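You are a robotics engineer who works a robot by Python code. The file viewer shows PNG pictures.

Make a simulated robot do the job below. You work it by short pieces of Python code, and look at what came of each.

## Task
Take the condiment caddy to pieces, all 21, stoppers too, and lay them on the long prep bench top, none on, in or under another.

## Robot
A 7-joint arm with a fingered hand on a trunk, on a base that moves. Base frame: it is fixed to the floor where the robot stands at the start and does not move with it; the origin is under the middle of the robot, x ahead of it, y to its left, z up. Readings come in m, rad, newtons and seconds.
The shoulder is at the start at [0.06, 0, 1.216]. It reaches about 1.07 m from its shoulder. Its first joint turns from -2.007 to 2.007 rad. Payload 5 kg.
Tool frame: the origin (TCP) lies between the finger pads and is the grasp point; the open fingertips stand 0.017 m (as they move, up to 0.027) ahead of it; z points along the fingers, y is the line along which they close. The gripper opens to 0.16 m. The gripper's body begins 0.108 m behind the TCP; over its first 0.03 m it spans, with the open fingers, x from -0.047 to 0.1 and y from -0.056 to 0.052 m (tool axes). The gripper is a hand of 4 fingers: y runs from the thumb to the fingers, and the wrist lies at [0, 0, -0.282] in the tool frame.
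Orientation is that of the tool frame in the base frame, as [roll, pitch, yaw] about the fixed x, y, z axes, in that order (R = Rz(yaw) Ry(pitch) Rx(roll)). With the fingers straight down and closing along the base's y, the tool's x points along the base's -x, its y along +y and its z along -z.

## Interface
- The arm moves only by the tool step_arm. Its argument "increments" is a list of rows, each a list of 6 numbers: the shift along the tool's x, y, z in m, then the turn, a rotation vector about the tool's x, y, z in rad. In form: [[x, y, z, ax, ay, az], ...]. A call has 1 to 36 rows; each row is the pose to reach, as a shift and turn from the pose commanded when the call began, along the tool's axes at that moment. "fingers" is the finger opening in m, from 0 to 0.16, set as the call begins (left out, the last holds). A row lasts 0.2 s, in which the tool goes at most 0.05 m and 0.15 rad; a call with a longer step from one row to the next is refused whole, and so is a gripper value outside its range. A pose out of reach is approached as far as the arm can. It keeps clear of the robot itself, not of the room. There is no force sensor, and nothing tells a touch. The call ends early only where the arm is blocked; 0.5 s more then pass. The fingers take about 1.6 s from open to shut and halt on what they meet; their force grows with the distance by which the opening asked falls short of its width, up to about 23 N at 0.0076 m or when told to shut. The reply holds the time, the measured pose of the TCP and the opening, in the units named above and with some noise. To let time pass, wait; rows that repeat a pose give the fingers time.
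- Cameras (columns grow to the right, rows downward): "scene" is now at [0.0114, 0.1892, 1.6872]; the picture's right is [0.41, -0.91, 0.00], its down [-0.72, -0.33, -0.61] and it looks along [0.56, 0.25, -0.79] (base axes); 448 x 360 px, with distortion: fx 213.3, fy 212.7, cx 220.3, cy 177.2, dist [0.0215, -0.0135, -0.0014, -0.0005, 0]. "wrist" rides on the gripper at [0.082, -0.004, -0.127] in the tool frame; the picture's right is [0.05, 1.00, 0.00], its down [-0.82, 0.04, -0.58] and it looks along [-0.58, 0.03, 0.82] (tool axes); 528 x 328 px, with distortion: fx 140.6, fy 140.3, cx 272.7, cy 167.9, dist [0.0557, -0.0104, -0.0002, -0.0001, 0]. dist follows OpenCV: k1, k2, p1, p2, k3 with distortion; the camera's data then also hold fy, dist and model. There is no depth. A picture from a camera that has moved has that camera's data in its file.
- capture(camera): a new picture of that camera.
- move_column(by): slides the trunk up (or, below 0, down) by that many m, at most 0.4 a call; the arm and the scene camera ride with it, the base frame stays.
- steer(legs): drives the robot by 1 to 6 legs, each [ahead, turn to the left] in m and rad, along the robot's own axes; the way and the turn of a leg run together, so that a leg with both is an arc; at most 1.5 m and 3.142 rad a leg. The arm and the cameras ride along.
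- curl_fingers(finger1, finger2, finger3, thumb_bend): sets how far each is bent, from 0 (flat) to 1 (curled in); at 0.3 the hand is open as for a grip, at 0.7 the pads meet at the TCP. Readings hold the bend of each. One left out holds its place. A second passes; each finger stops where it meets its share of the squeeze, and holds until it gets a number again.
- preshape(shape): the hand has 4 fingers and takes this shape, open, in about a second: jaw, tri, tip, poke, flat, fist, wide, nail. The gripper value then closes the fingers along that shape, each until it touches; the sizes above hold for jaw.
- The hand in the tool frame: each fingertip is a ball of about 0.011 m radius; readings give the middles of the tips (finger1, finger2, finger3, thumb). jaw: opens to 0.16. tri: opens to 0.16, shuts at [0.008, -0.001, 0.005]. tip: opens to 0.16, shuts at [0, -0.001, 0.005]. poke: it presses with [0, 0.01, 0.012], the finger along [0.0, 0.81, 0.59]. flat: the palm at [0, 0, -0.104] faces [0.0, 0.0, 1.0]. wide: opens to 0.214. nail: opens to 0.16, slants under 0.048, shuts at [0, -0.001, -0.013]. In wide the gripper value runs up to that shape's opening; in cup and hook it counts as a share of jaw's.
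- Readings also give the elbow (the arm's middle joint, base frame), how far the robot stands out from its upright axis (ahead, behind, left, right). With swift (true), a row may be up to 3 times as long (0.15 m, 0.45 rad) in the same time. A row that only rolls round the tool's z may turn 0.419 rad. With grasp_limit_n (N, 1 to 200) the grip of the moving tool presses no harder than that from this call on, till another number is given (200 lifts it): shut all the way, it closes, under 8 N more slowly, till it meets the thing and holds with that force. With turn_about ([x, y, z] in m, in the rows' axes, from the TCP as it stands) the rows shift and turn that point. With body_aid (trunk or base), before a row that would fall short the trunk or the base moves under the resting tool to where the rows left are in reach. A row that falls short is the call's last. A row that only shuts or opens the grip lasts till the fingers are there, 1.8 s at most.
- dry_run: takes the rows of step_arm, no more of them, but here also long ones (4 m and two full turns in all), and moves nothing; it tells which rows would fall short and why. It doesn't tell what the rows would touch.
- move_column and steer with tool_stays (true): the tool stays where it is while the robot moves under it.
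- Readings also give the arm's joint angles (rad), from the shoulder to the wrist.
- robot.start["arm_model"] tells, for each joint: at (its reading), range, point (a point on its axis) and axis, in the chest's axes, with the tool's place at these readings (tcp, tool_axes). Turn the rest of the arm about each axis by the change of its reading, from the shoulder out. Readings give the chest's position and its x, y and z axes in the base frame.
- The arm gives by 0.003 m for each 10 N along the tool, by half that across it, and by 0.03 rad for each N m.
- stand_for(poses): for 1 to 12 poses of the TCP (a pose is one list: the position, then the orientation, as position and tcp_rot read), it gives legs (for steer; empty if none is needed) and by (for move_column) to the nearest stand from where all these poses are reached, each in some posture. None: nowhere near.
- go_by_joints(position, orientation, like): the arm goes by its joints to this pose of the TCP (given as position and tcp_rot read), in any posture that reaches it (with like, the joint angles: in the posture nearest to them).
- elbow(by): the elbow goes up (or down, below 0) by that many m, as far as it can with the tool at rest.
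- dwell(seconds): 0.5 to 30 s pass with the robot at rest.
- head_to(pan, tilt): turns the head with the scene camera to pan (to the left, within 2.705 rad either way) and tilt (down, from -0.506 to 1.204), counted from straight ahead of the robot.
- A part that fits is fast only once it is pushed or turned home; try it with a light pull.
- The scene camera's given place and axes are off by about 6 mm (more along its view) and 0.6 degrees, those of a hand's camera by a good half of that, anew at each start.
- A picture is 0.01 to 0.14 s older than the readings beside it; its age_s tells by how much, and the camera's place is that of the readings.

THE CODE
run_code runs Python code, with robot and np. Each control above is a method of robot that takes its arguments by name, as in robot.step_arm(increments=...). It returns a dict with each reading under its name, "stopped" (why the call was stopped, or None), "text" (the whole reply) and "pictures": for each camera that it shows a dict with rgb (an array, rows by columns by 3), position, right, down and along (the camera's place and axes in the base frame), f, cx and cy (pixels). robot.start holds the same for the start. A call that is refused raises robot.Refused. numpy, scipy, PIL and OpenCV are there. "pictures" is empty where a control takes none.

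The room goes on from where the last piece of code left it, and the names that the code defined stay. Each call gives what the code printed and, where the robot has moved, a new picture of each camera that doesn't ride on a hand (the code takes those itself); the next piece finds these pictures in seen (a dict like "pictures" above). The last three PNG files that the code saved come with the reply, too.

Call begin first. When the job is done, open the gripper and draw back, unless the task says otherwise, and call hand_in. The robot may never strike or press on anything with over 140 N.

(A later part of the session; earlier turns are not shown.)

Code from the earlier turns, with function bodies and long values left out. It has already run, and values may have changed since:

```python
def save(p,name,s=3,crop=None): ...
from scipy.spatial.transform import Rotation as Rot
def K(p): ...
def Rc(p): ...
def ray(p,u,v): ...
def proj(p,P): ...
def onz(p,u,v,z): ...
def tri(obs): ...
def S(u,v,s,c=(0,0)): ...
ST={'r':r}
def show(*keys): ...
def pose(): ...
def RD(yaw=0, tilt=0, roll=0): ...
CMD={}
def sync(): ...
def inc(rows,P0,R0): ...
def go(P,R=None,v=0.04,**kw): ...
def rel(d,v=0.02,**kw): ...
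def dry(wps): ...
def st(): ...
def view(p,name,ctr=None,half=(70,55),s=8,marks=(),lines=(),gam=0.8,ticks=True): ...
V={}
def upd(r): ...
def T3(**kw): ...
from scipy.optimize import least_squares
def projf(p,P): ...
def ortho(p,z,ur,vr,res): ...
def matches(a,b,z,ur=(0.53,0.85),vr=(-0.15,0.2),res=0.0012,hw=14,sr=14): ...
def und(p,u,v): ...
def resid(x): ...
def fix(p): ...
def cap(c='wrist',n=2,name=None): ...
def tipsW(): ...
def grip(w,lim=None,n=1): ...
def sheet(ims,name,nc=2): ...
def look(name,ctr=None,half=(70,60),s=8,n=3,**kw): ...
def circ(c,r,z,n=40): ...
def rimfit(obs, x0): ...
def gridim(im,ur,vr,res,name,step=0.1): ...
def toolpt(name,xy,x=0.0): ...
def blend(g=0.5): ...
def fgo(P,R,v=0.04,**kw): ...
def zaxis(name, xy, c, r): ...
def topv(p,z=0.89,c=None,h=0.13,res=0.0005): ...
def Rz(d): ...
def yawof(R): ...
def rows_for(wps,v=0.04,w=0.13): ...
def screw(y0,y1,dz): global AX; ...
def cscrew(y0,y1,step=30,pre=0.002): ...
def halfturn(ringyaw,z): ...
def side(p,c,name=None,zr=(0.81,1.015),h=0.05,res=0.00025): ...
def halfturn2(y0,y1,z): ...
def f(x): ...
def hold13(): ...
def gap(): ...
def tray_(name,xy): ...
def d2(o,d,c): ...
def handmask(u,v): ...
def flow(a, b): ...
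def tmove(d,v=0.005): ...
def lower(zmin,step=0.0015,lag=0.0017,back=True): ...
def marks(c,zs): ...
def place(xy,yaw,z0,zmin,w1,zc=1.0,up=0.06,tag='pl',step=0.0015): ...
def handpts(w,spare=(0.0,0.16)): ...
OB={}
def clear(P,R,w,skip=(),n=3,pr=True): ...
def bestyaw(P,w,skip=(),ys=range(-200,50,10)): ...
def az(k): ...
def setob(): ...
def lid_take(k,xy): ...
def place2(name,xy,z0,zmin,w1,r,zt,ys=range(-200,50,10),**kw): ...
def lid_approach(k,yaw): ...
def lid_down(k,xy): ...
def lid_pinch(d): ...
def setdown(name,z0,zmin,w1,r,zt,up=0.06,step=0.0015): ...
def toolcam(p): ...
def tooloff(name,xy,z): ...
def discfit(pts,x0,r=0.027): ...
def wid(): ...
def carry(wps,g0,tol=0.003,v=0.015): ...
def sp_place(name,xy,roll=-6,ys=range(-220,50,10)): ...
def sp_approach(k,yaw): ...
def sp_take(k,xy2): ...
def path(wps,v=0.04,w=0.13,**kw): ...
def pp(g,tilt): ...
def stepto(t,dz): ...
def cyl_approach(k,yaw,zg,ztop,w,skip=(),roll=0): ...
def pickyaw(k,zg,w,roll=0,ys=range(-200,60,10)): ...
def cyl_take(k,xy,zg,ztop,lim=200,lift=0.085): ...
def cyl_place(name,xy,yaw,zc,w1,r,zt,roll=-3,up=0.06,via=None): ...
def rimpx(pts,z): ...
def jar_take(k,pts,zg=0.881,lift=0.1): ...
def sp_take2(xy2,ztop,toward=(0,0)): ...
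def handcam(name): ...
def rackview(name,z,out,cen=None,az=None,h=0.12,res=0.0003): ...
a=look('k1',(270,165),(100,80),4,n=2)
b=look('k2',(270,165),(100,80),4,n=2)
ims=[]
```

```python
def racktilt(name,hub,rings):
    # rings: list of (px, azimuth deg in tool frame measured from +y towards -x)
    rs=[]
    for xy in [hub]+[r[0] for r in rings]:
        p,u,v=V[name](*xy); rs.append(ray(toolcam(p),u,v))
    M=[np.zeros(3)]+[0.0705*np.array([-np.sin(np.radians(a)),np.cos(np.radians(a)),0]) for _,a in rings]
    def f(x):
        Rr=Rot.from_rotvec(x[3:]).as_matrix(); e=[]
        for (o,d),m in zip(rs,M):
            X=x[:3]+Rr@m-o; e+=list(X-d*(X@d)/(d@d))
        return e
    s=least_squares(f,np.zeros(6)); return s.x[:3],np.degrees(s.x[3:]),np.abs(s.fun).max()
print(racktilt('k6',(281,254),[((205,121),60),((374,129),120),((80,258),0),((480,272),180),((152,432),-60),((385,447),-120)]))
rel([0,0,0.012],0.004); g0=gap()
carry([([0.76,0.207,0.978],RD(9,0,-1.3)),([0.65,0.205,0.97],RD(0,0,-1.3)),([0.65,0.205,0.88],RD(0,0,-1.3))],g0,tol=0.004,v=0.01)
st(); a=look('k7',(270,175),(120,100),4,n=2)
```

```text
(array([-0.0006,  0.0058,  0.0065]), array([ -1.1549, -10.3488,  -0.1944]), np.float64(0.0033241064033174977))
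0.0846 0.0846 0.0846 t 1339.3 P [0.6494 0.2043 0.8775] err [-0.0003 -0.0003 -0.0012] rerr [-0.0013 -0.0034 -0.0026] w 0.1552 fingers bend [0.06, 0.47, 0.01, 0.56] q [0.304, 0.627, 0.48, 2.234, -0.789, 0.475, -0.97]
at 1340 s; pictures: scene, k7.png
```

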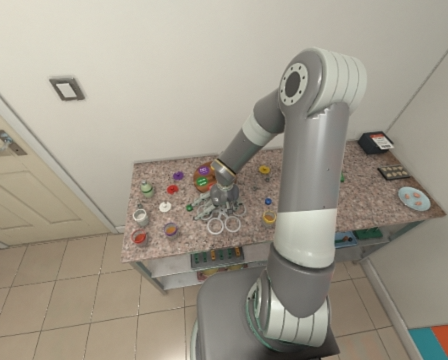

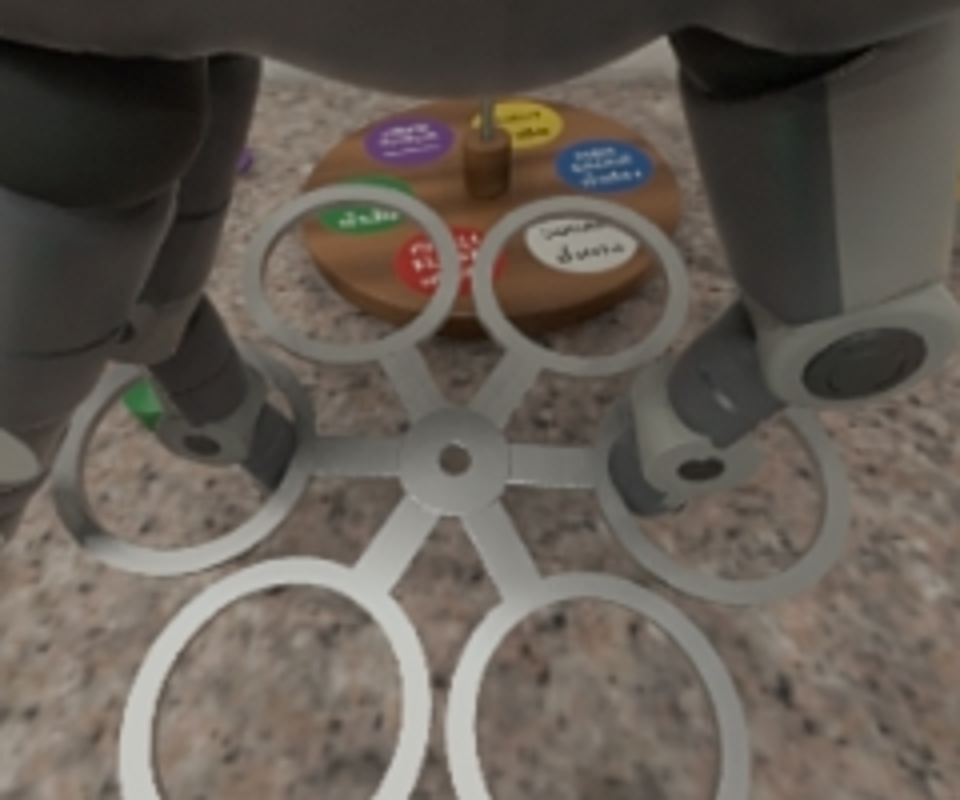

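```python
for k in ('rack',): OB.pop(k,None)
print(clear([0.65,0.205,0.825],RD(0,0,-1.3),0.1))
fgo([0.65,0.203,0.84],RD(0,0,-1.3),0.006); st()
go([0.65,0.203,0.8255],None,0.002); st(); print(gap(), np.round(ST['r']['fingertips'],4))
a=look('k8',(270,175),(120,100),3,n=2)
grip(0.084,4); print(gap()); b=look('k9',(270,175),(120,100),3,n=1)
grip(0.092); print(gap()); grip(0.108); st()
c=look('k10',(270,175),(120,100),3,n=1); sheet([a,b,c],'sh',3)
```

```text
clear [(0.022, 'greenstop', 3), (0.065, 'purplejar', 1), (0.0858, 'yellowjar', 4)]
0.022
t 1341.6 P [0.6512 0.2016 0.8404] err [ 0.0006 -0.0007  0.0002] rerr [-0.0013 -0.002  -0.0026] w 0.1552 fingers bend [0.06, 0.47, 0.01, 0.56] q [0.232, 0.712, 0.386, 2.211, -0.838, 0.387, -0.89]
t 1343.4 P [0.6485 0.2045 0.8251] err [-0.0015  0.0015 -0.0004] rerr [-0.0033 -0.0051  0.0004] w 0.1552 fingers bend [0.06, 0.47, 0.01, 0.56] q [0.194, 0.744, 0.344, 2.204, -0.853, 0.346, -0.846]
0.08460000000000001 [[ 0.03    0.1179 -0.0092]
 [ 0.0004  0.0571  0.0092]
 [-0.0297  0.1256 -0.0161]
 [-0.0001 -0.0495  0.0067]]
0.0837
0.09310000000000002
t 1347.5 P [0.6487 0.2043 0.8252] err [-0.0013  0.0013 -0.0003] rerr [ 0.0007 -0.0031 -0.0006] w 0.1075 tip bend [0.01, 0.43, 0.01, 0.44] q [0.194, 0.742, 0.344, 2.204, -0.853, 0.346, -0.848]
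at 1348 s; pictures: scene, k8.png, k9.png, k10.png
```

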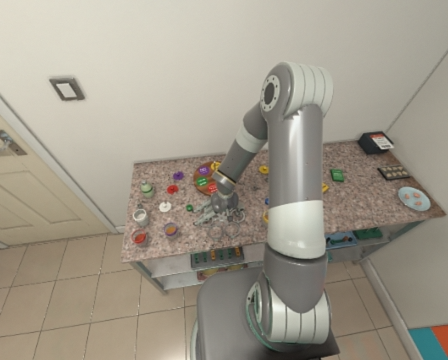

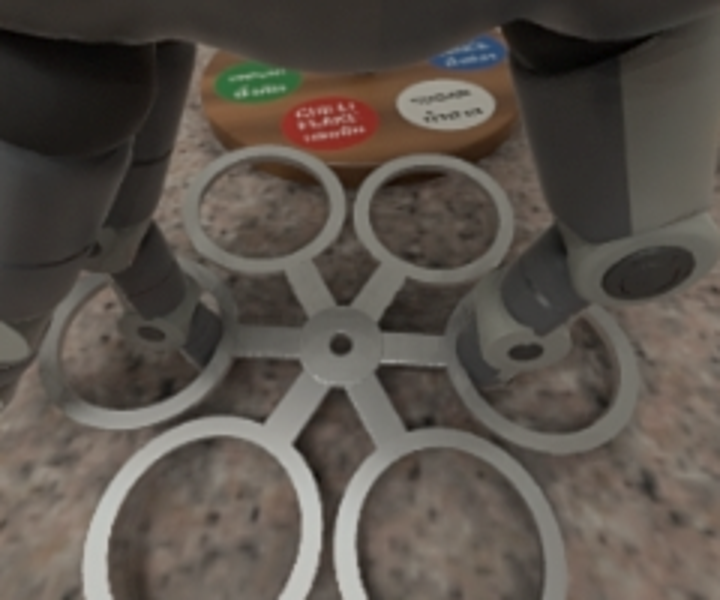

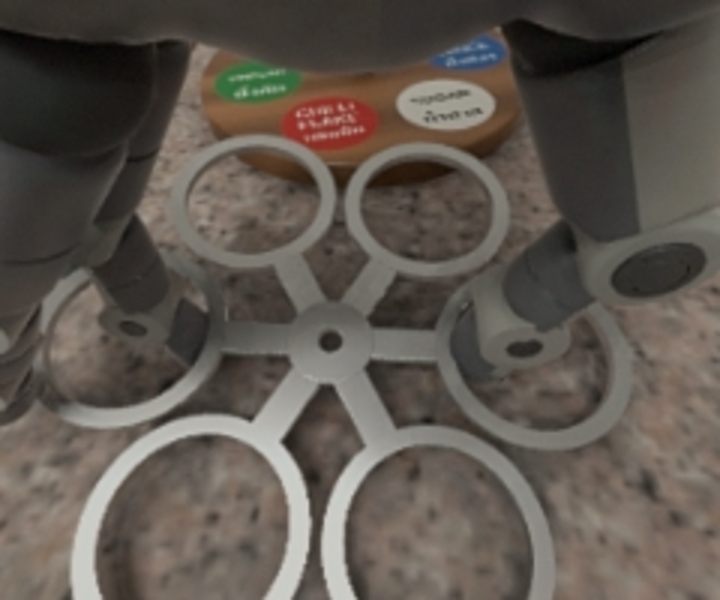

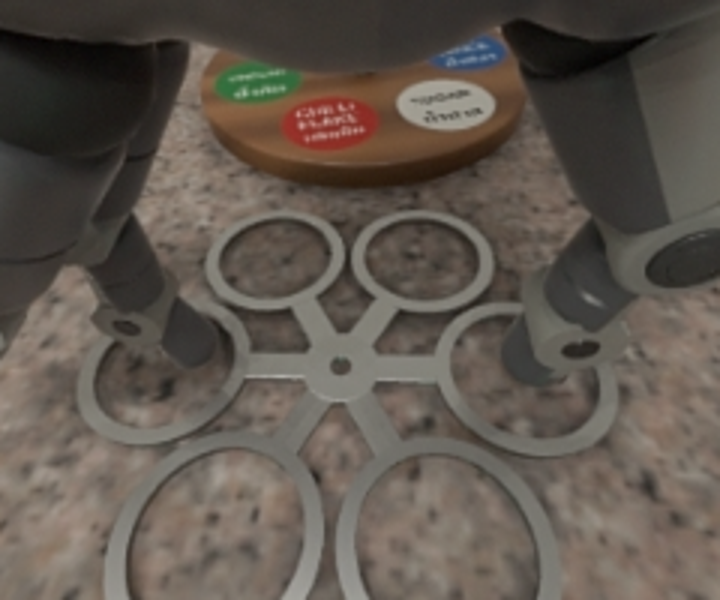

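```python
rel([0,0,0.03],0.008); blend(); OB['rack']=(np.array([0.648,0.205]),0.104,0.809)
fgo([0.70,0.205,0.90],RD(0,0,0),0.02)
path([([0.80,0.21,0.875],RD(0,30,0),0.02)],w=0.1); blend(); st()
a=look('s1',(270,130),(50,50),7,n=6)
p=V['s1'](0,0)[0]; print(p['position'])
I=side(p,(0.884,0.2097),zr=(0.80,0.96),h=0.04,res=0.0002); I.save('sd.png')
```

```text
t 1352.5 P [0.7999 0.2111 0.8754] err [-0.      0.0005  0.0002] rerr [-0.0034  0.0046  0.0009] w 0.1076 tip bend [0.01, 0.43, 0.01, 0.43] q [-0.672, 0.787, -0.572, 2.173, -0.654, -0.387, -0.337]
[0.6675 0.208  0.9444]
at 1353 s; pictures: scene, s1.png, sd.png
```

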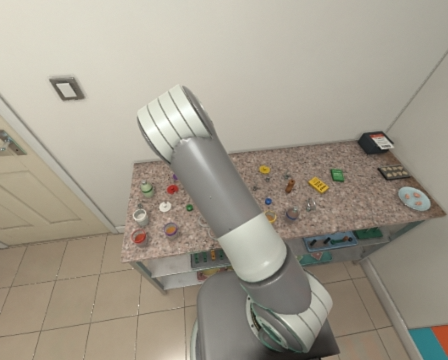

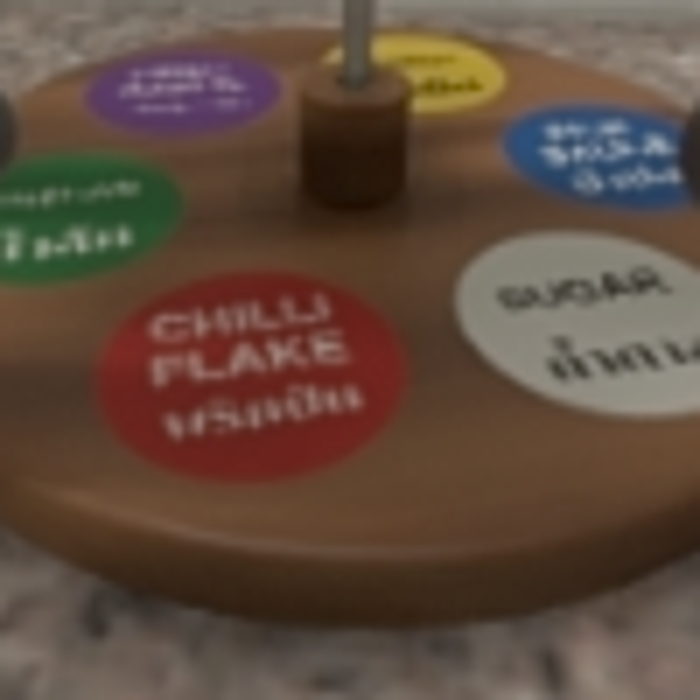

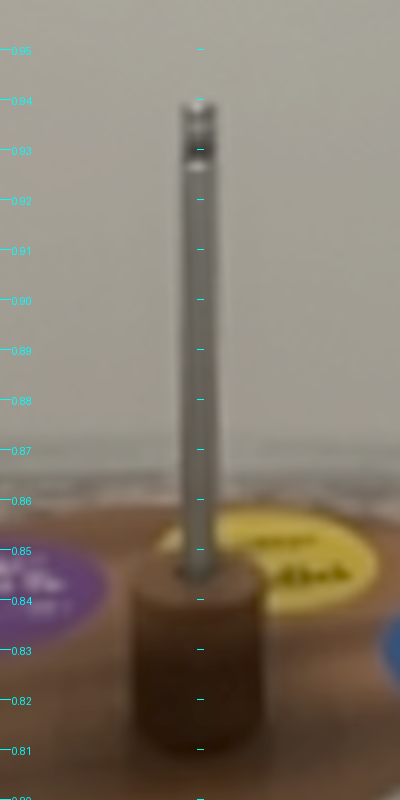

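```python
res=[]
for u in np.arange(0.56,0.96,0.01):
    for v in np.arange(-0.25,0.60,0.01):
        if np.hypot(u-0.24,v-0.143)>0.735: continue
        d=min(np.hypot(u-c[0],v-c[1])-r for c,r,z in OB.values())
        res.append((round(d,3),round(u,2),round(v,2)))
res.sort(reverse=True); pk=[]
for d,u,v in res:
    if all(np.hypot(u-a,v-b)>0.05 for _,a,b in pk): pk.append((d,u,v))
    if len(pk)>10: break
for d,u,v in pk: print(d,u,v,end=' '); bestyaw([u,v,0.825],0.045,ys=range(-220,50,10))
path([([0.78,0.21,0.92],RD(0,30,0),0.02),([0.80,0.21,1.0],RD(0,0,0),0.025)],w=0.1); blend()
R=RD(0,0,-3)
fgo([0.884,0.211,1.0],R,0.02,fingers=0.05); fgo([0.884,0.211,0.88],R,0.015); st()
a=look('g2',(270,165),(45,50),7,marks=[[*CMD['P'][:2],0.845]])
```

```text
0.074 0.95 0.03 yaw (-0.0055, -30, -30)
0.069 0.87 0.03 yaw (0.011, -50, -110)
0.067 0.87 -0.23 yaw (0.03, -30, -90)
0.064 0.56 0.35 yaw (0.0208, -100, 40)
0.064 0.56 -0.25 yaw (0.03, -80, -140)
0.059 0.7 0.05 yaw (0.011, -10, -50)
0.059 0.69 -0.1 yaw (0.0014, -50, -10)
0.055 0.91 -0.15 yaw (0.0197, -80, -140)
0.055 0.79 0.36 yaw (0.005, -150, -210)
0.055 0.68 0.41 yaw (0.005, -110, -170)
0.055 0.56 -0.17 yaw (0.0099, -110, -170)
t 1360.0 P [0.8872 0.2099 0.8812] err [ 0.0016 -0.0006  0.0006] rerr [ 0.0033  0.0008 -0.0011] w 0.0499 tip bend [0.03, 0.58, 0.01, 0.57] q [0.302, 1.047, 0.613, 1.388, -0.904, 1.052, -1.396]
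at 1361 s; pictures: scene, g2.png
```

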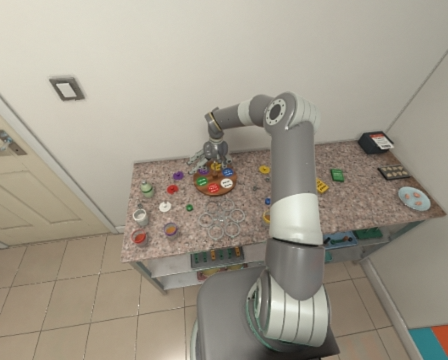

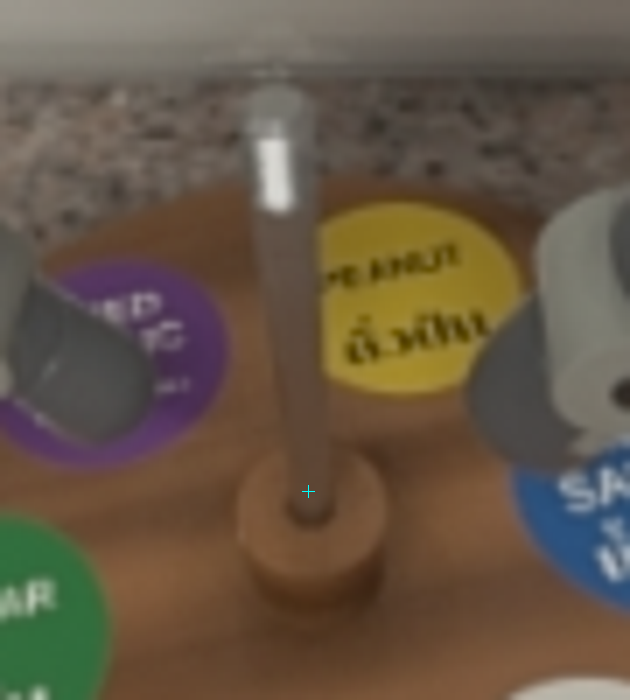

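```python
c=rimpx([(238,512),(387,514),(312,584),(265,462),(362,465)],0.845); print(c-CMD['P'][:2])
go([*c,0.86],None,0.006); tmove([0,0.001,0]); go([*CMD['P'][:2],0.843],None,0.004); st()
a=look('g2',(270,165),(45,50),7,marks=[[*CMD['P'][:2],0.845]])
```

```text
rim [0.8795 0.2109 0.0131] 0.0001622128594888153
[-0.0061  0.0004]
t 1363.7 P [0.8785 0.2138 0.8442] err [-0.001   0.0019  0.0012] rerr [-0.0057 -0.0012 -0.0012] w 0.0499 tip bend [0.05, 0.58, 0.01, 0.57] q [0.295, 1.094, 0.592, 1.412, -0.906, 0.967, -1.347]
at 1364 s; pictures: scene, g2.png
```

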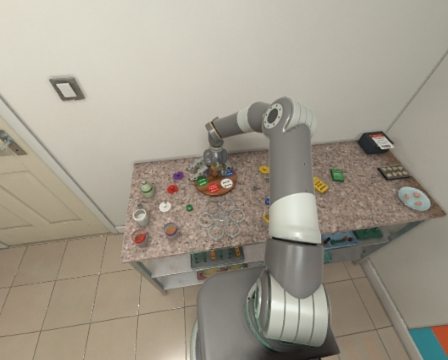

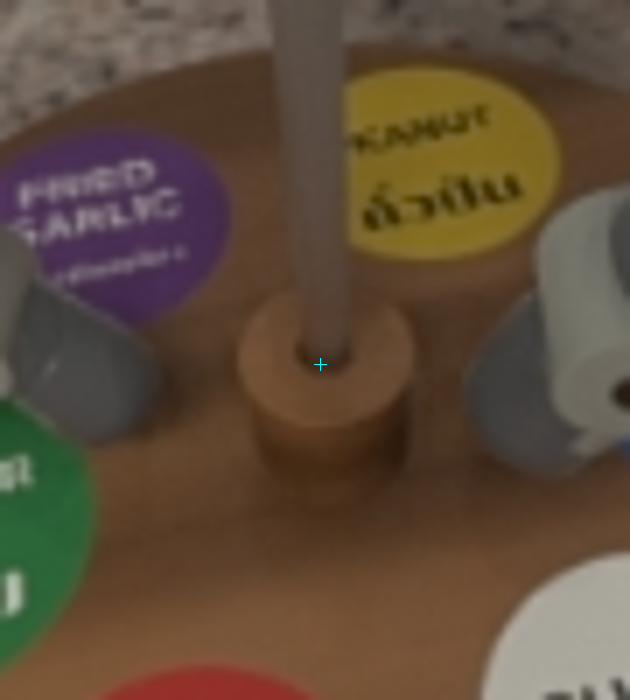

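```python
c=rimpx([(238,357),(415,358),(326,428),(275,296),(382,300)],0.8438); print(c-CMD['P'][:2])
go([*c,0.8412],None,0.003); tmove([0,0.0008,0]); st()
a=look('tmp',(270,165),(60,60),4,n=1)
grip(0.0,10); hold13(); print(gap()); st()
b=look('tmp',(270,165),(60,60),4,n=1)
rel([0,0,0.012],0.002); st(); print(gap())
c=look('tmp',(270,165),(60,60),4,n=1); sheet([a,b,c],'sh',3)
```

```text
rim [0.8831 0.2091 0.0134] 0.0002188239505133173
[ 0.0035 -0.0028]
t 1365.1 P [0.8825 0.2122 0.8415] err [-0.0006  0.0023  0.0003] rerr [-0.0057 -0.0012 -0.0012] w 0.0499 tip bend [0.05, 0.58, 0.01, 0.57] q [0.297, 1.103, 0.59, 1.396, -0.906, 0.972, -1.358]
0.022899999999999997
t 1368.3 P [0.8825 0.2125 0.8414] err [-0.0005  0.0027  0.0002] rerr [-0.0077 -0.0012 -0.0012] w 0.1373 fingers bend [0.03, 0.66, 0.01, 0.63] q [0.297, 1.103, 0.59, 1.396, -0.906, 0.972, -1.358]
t 1370.5 P [0.8809 0.2112 0.8537] err [-0.0022  0.0014  0.0005] rerr [-0.0057 -0.0012 -0.0012] w 0.1374 fingers bend [0.02, 0.66, 0.01, 0.63] q [0.3, 1.082, 0.597, 1.403, -0.901, 0.988, -1.367]
0.022899999999999997
at 1371 s; pictures: scene, tmp.png, sh.png
```

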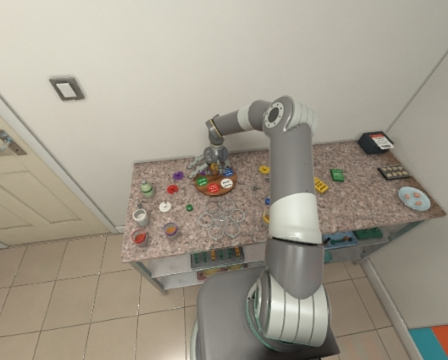

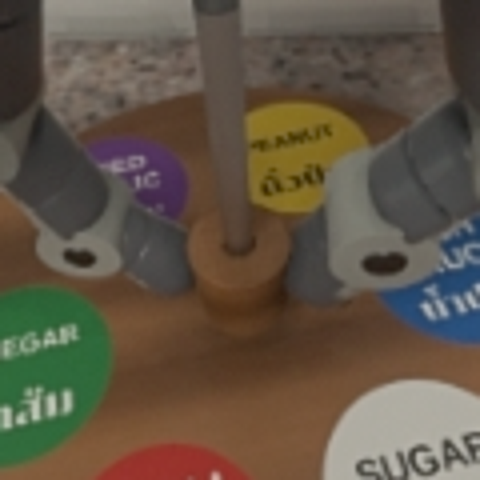

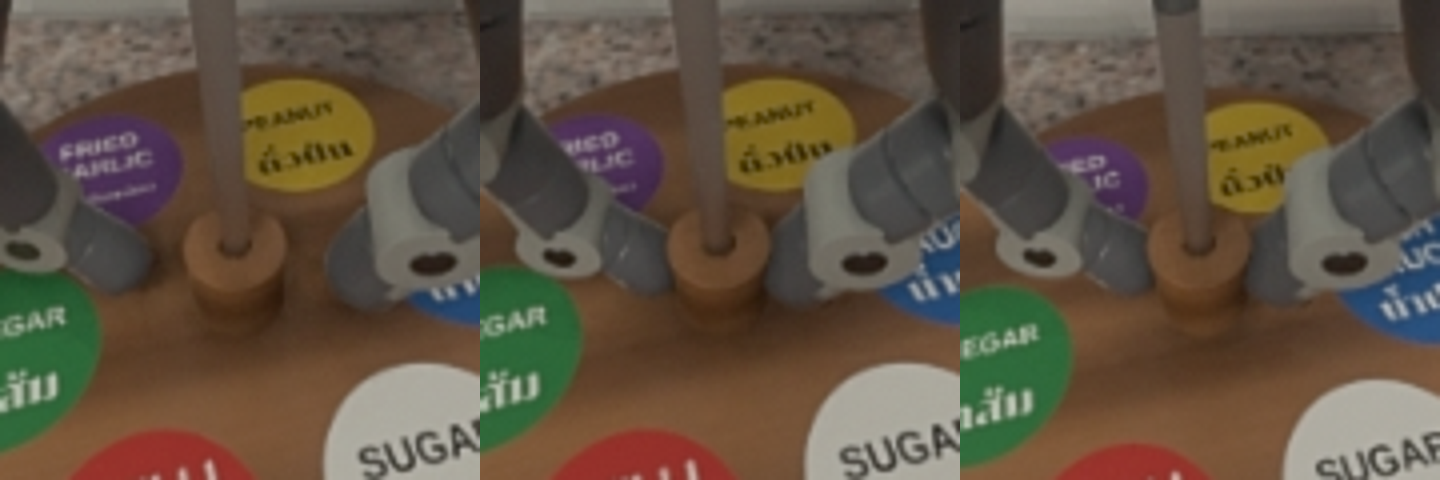

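```python
ims=[]
for d in (0.04,0.04,0.05):
    rel([0,0,d],0.004); st(); print(gap())
    ims.append(look('tmp',(270,175),(60,70),4,n=1))
    assert gap()>0.019
sheet(ims,'sh',3)
```

```text
t 1373.3 P [0.8821 0.2104 0.8924] err [-0.001   0.0006 -0.0008] rerr [-0.0057 -0.0012 -0.0012] w 0.1374 fingers bend [0.02, 0.66, 0.01, 0.63] q [0.312, 1.016, 0.614, 1.419, -0.881, 1.042, -1.398]
0.022899999999999997
t 1376.2 P [0.8812 0.2121 0.9329] err [-0.0018  0.0022 -0.0003] rerr [-0.0077 -0.0012 -0.0012] w 0.1374 fingers bend [0.02, 0.66, 0.01, 0.63] q [0.326, 0.949, 0.635, 1.426, -0.86, 1.108, -1.44]
0.022899999999999997
t 1379.7 P [0.8828 0.2111 0.9842] err [-0.0003  0.0012  0.001 ] rerr [-0.0077 -0.0012 -0.0012] w 0.1374 fingers bend [0.02, 0.66, 0.01, 0.64] q [0.333, 0.88, 0.653, 1.41, -0.841, 1.199, -1.494]
0.0215
at 1380 s; pictures: scene, tmp.png, sh.png
```

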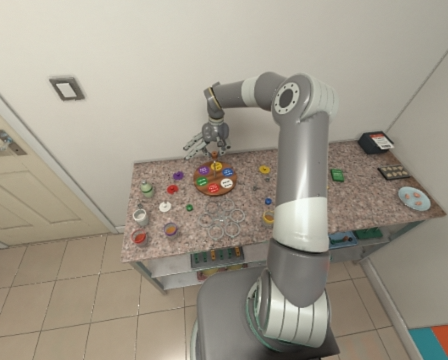

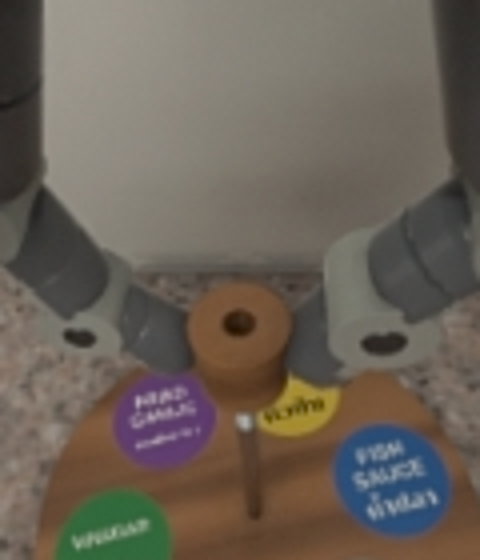

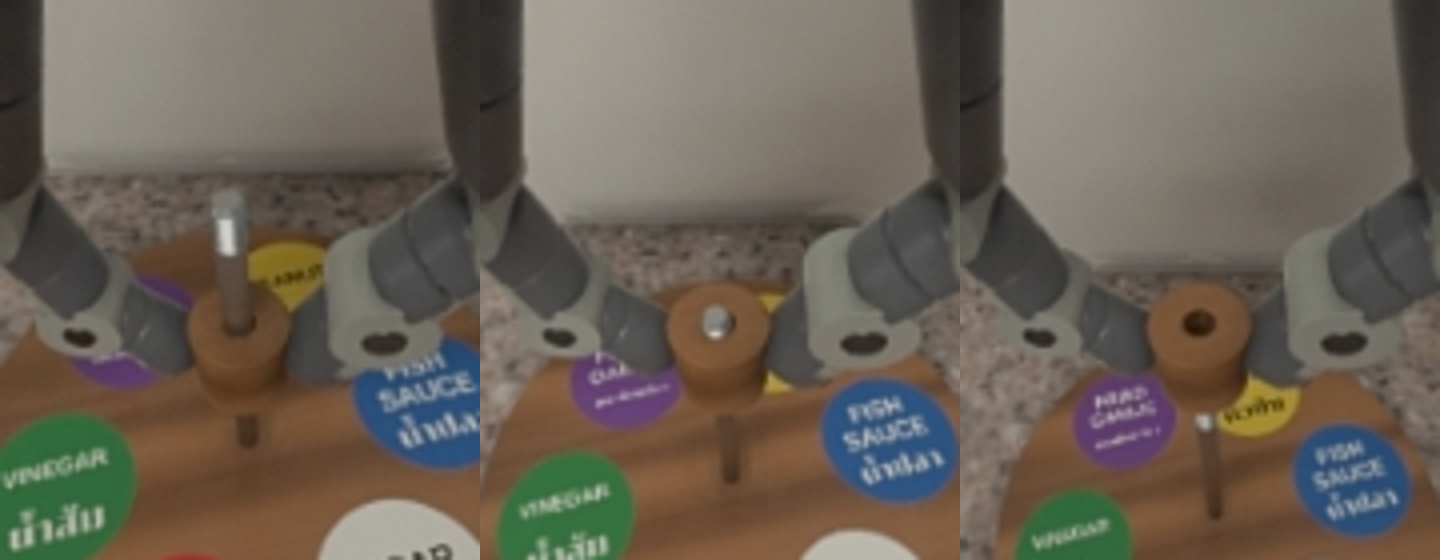

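```python
c=[]
for xy in [(0.575,0.335),(0.58,0.33),(0.57,0.34),(0.87,0.03),(0.86,0.035),(0.87,-0.22),(0.86,-0.23)]:
    for y in range(-140,50,10):
        c.append((min(0.025,clear([*xy,0.823],RD(y,0,-3),0.045,pr=False)),-abs(y),xy,y))
c.sort(reverse=True); print(c[:8])
_,_,xy,y=c[0]; R=RD(y,0,-3)
t=dry([([*xy,0.98],R),([*xy,0.82],R)]); print(t); assert t.startswith('every')
g0=gap()
carry([([0.84,0.21,0.99],None),([*xy,0.97],R),([*xy,0.85],R)],g0,v=0.018)
setdown('spacer',0.833,0.8205,0.045,0.014,0.832,up=0.07)
```

```text
[(0.025, -70, (0.87, -0.22), -70), (0.025, -80, (0.87, -0.22), -80), (0.025, -90, (0.87, -0.22), -90), (0.025, -100, (0.87, -0.22), -100), (0.025, -100, (0.86, -0.23), -100), (0.025, -110, (0.86, -0.23), -110), (0.0243, -50, (0.87, -0.22), -50), (0.0243, -60, (0.87, -0.22), -60)]
every row is in reach
fingertips at the last pose, as now bent (base frame): [[0.955, 0.242, 0.839], [0.899, 0.15, 0.814], [0.997, 0.2, 0.841], [0.866, 0.12, 0.813]]
0.0215 0.0215 0.0215 touch [(0.8304, 0.1), (0.8288, -0.1), (0.8274, 0.2), (0.8259, 0.6), (0.8244, 1.0), (0.8229, 1.4), (0.8214, 2.4)] contact z 0.8238574128668856
at 1402 s; pictures: scene, tmp.png, pl.png
```

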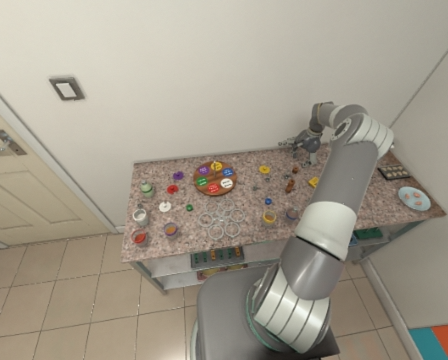

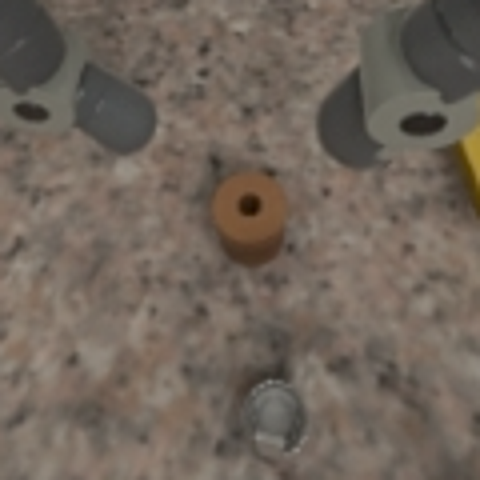

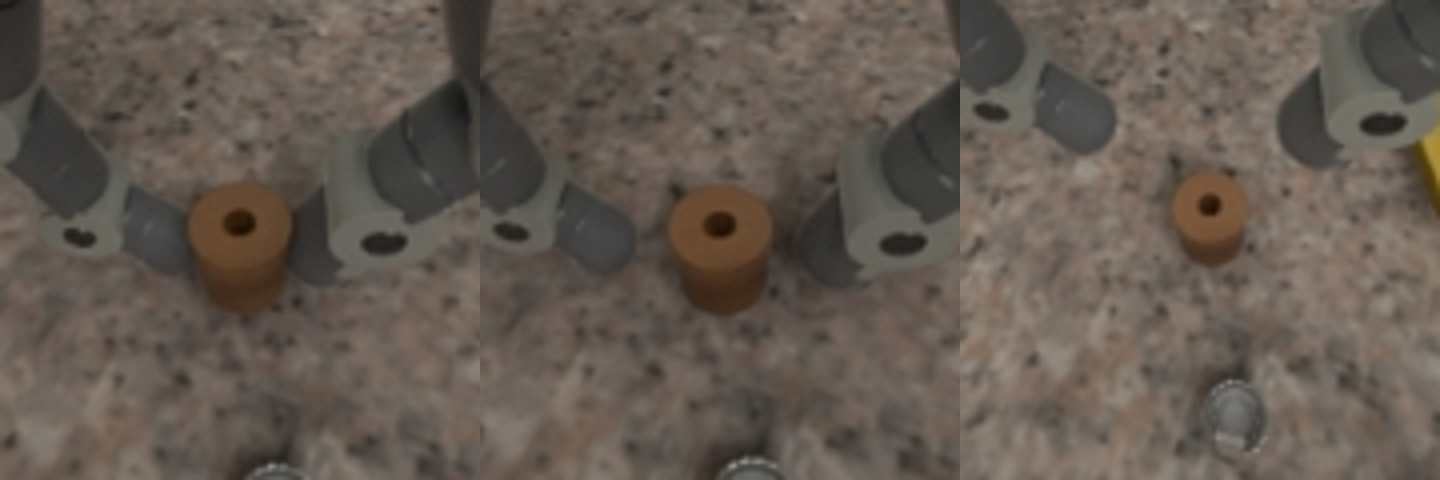

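```python
fgo([*CMD['P'][:2],1.0],CMD['R'],0.02)
fgo([0.76,-0.10,1.03],RD(-20,-15,0),0.03,fingers=0.15)
a=look('v1',(264,175),(150,110),3,n=4)
fgo([0.76,0.20,1.03],RD(0,-15,0),0.03)
b=look('v2',(264,175),(150,110),3,n=4)
fgo([0.72,0.47,1.03],RD(10,-15,0),0.03)
c=look('v3',(264,175),(150,110),3,n=4)
```

```text
at 1412 s; pictures: scene, v1.png, v2.png, v3.png
```

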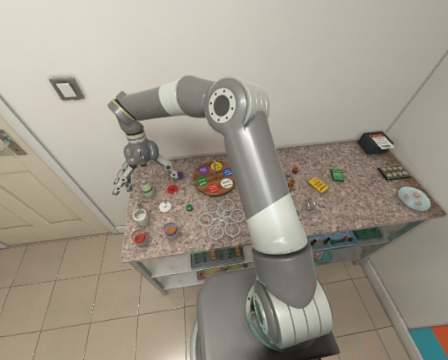

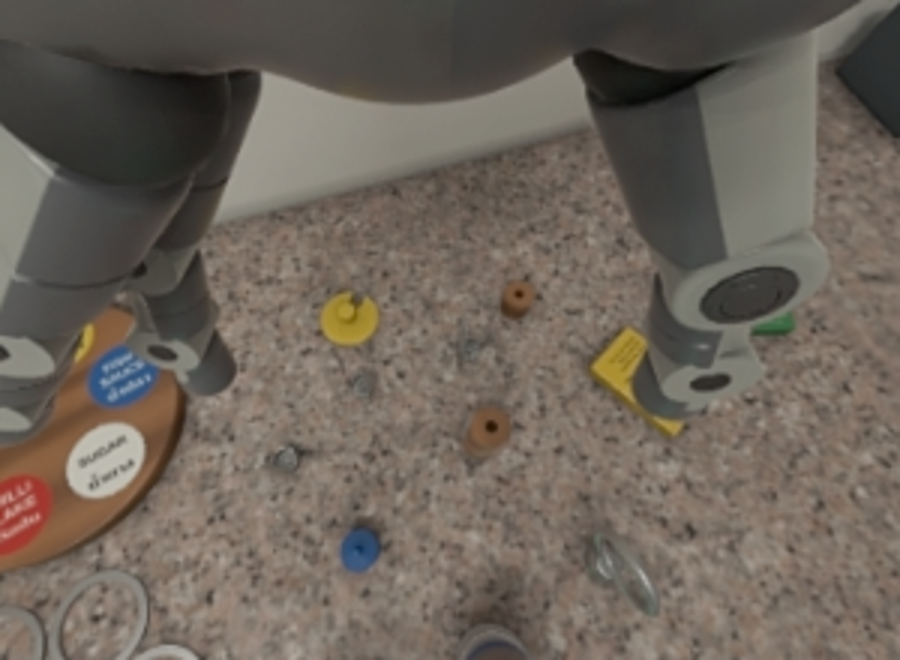

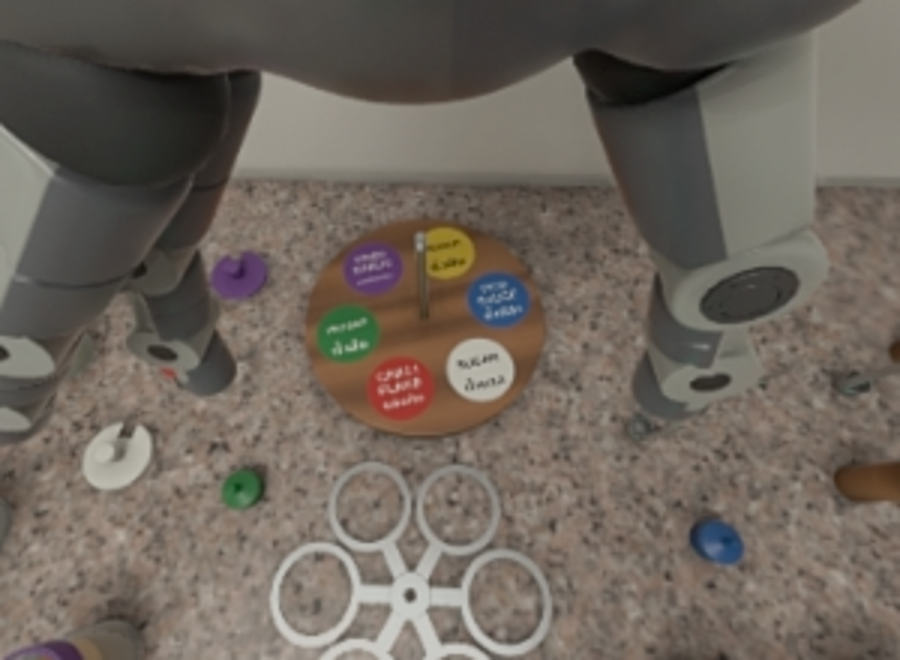

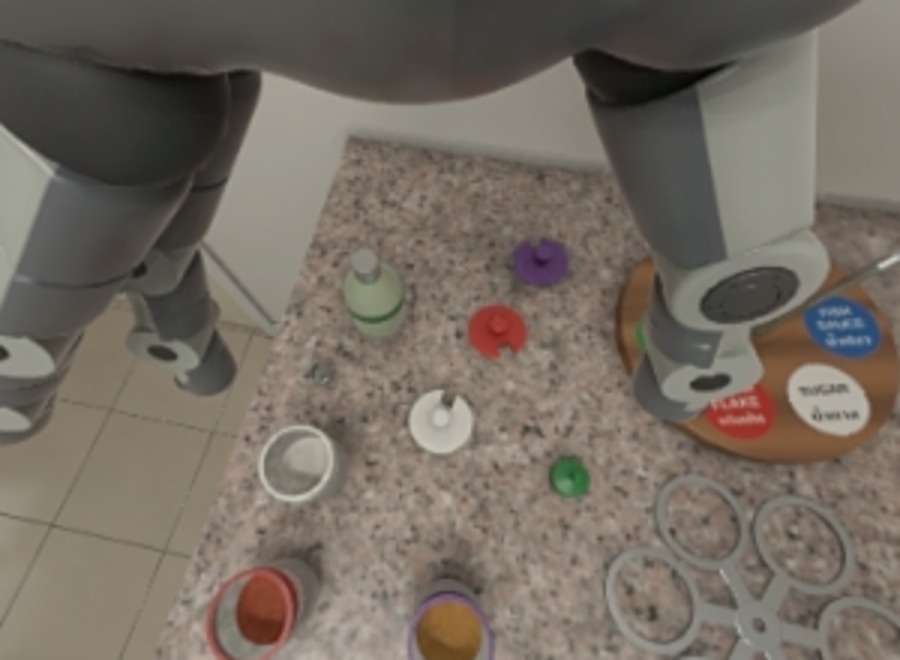

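```python
fgo([0.84,0.21,1.02],RD(0,0,0),0.03,fingers=0.1)
fgo([0.85,0.21,0.87],RD(0,0,0),0.015)
a=look('foot',(270,160),(35,35),10,n=6)
fgo([0.84,0.21,1.02],RD(0,0,0),0.02)
fgo([0.62,-0.05,1.03],RD(-10,-15,0),0.03,fingers=0.16)
b=look('v4',(264,185),(150,110),3,n=4)
fgo([0.60,0.15,1.12],RD(0,0,0),0.03)
upd(robot.dwell(seconds=3)); st()
c=look('v5',(264,190),(220,130),3,n=4)
```

```text
t 1428.0 P [0.5999 0.1517 1.1182] err [-0.0001  0.0007 -0.0009] rerr [ 0.0027  0.0035 -0.0028] w 0.1584 tip bend [0.02, 0.3, 0.02, 0.31] q [0.904, -0.086, 0.894, 2.255, -0.225, 1.108, -1.925]
at 1428 s; pictures: scene, foot.png, v4.png, v5.png
```

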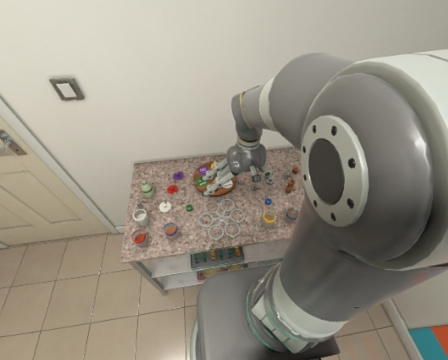

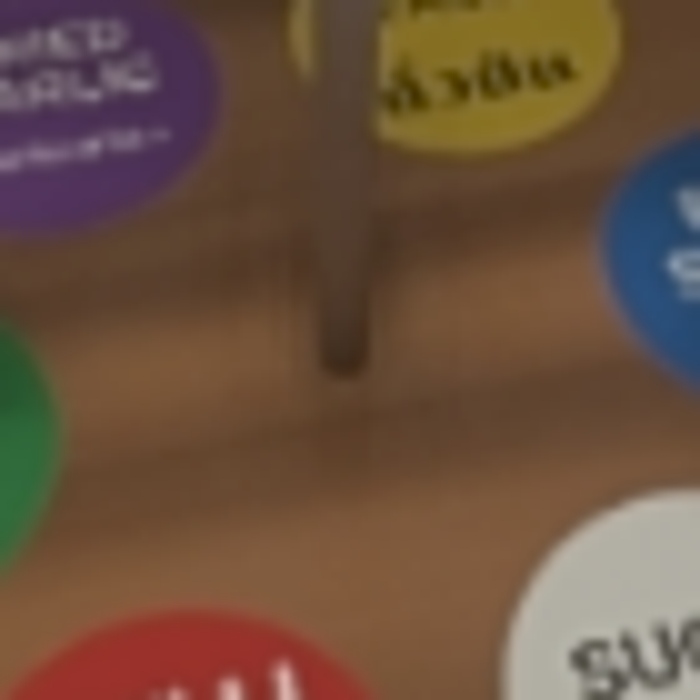

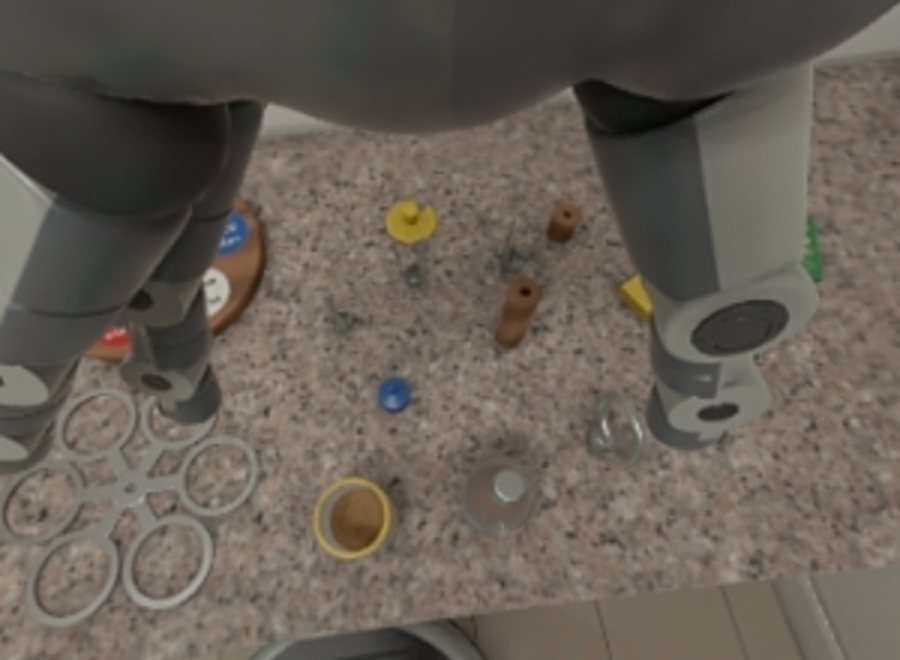

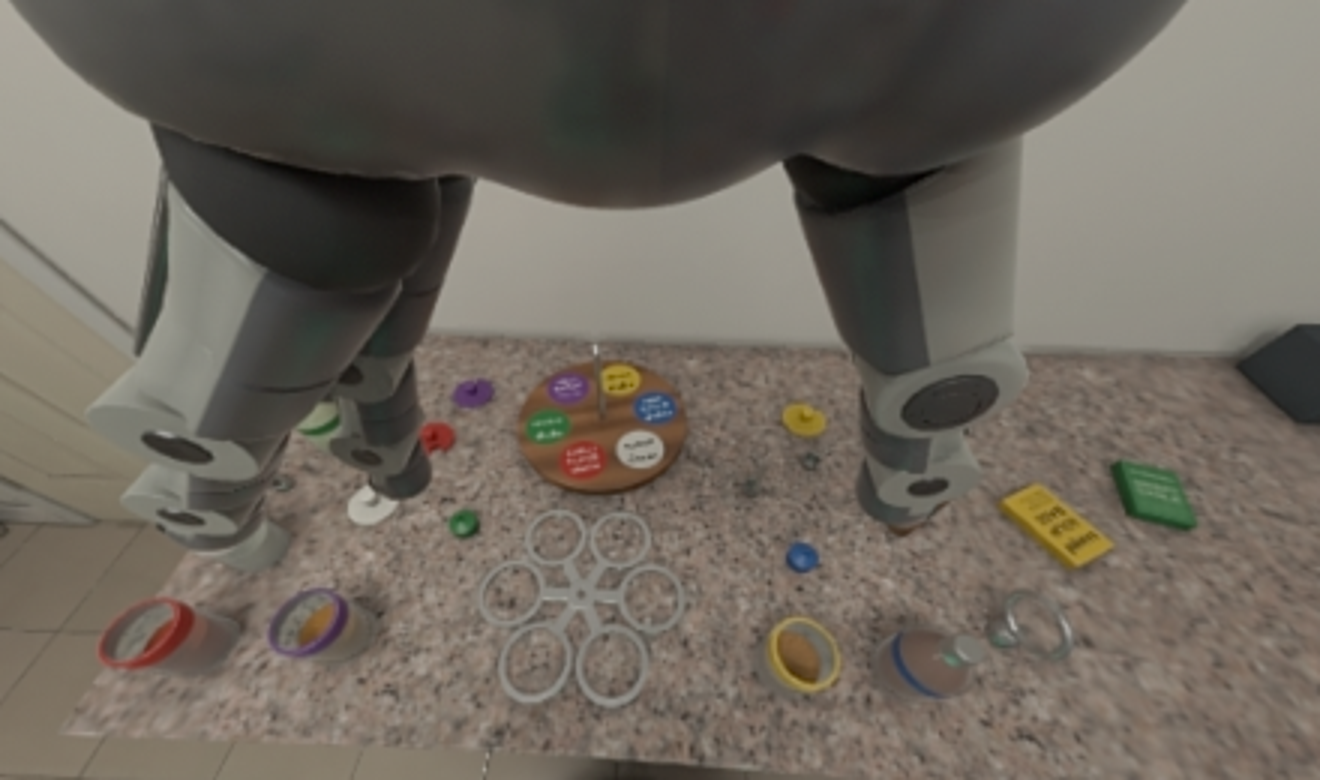

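Request:
hand_in()

```text
Handed in.
```

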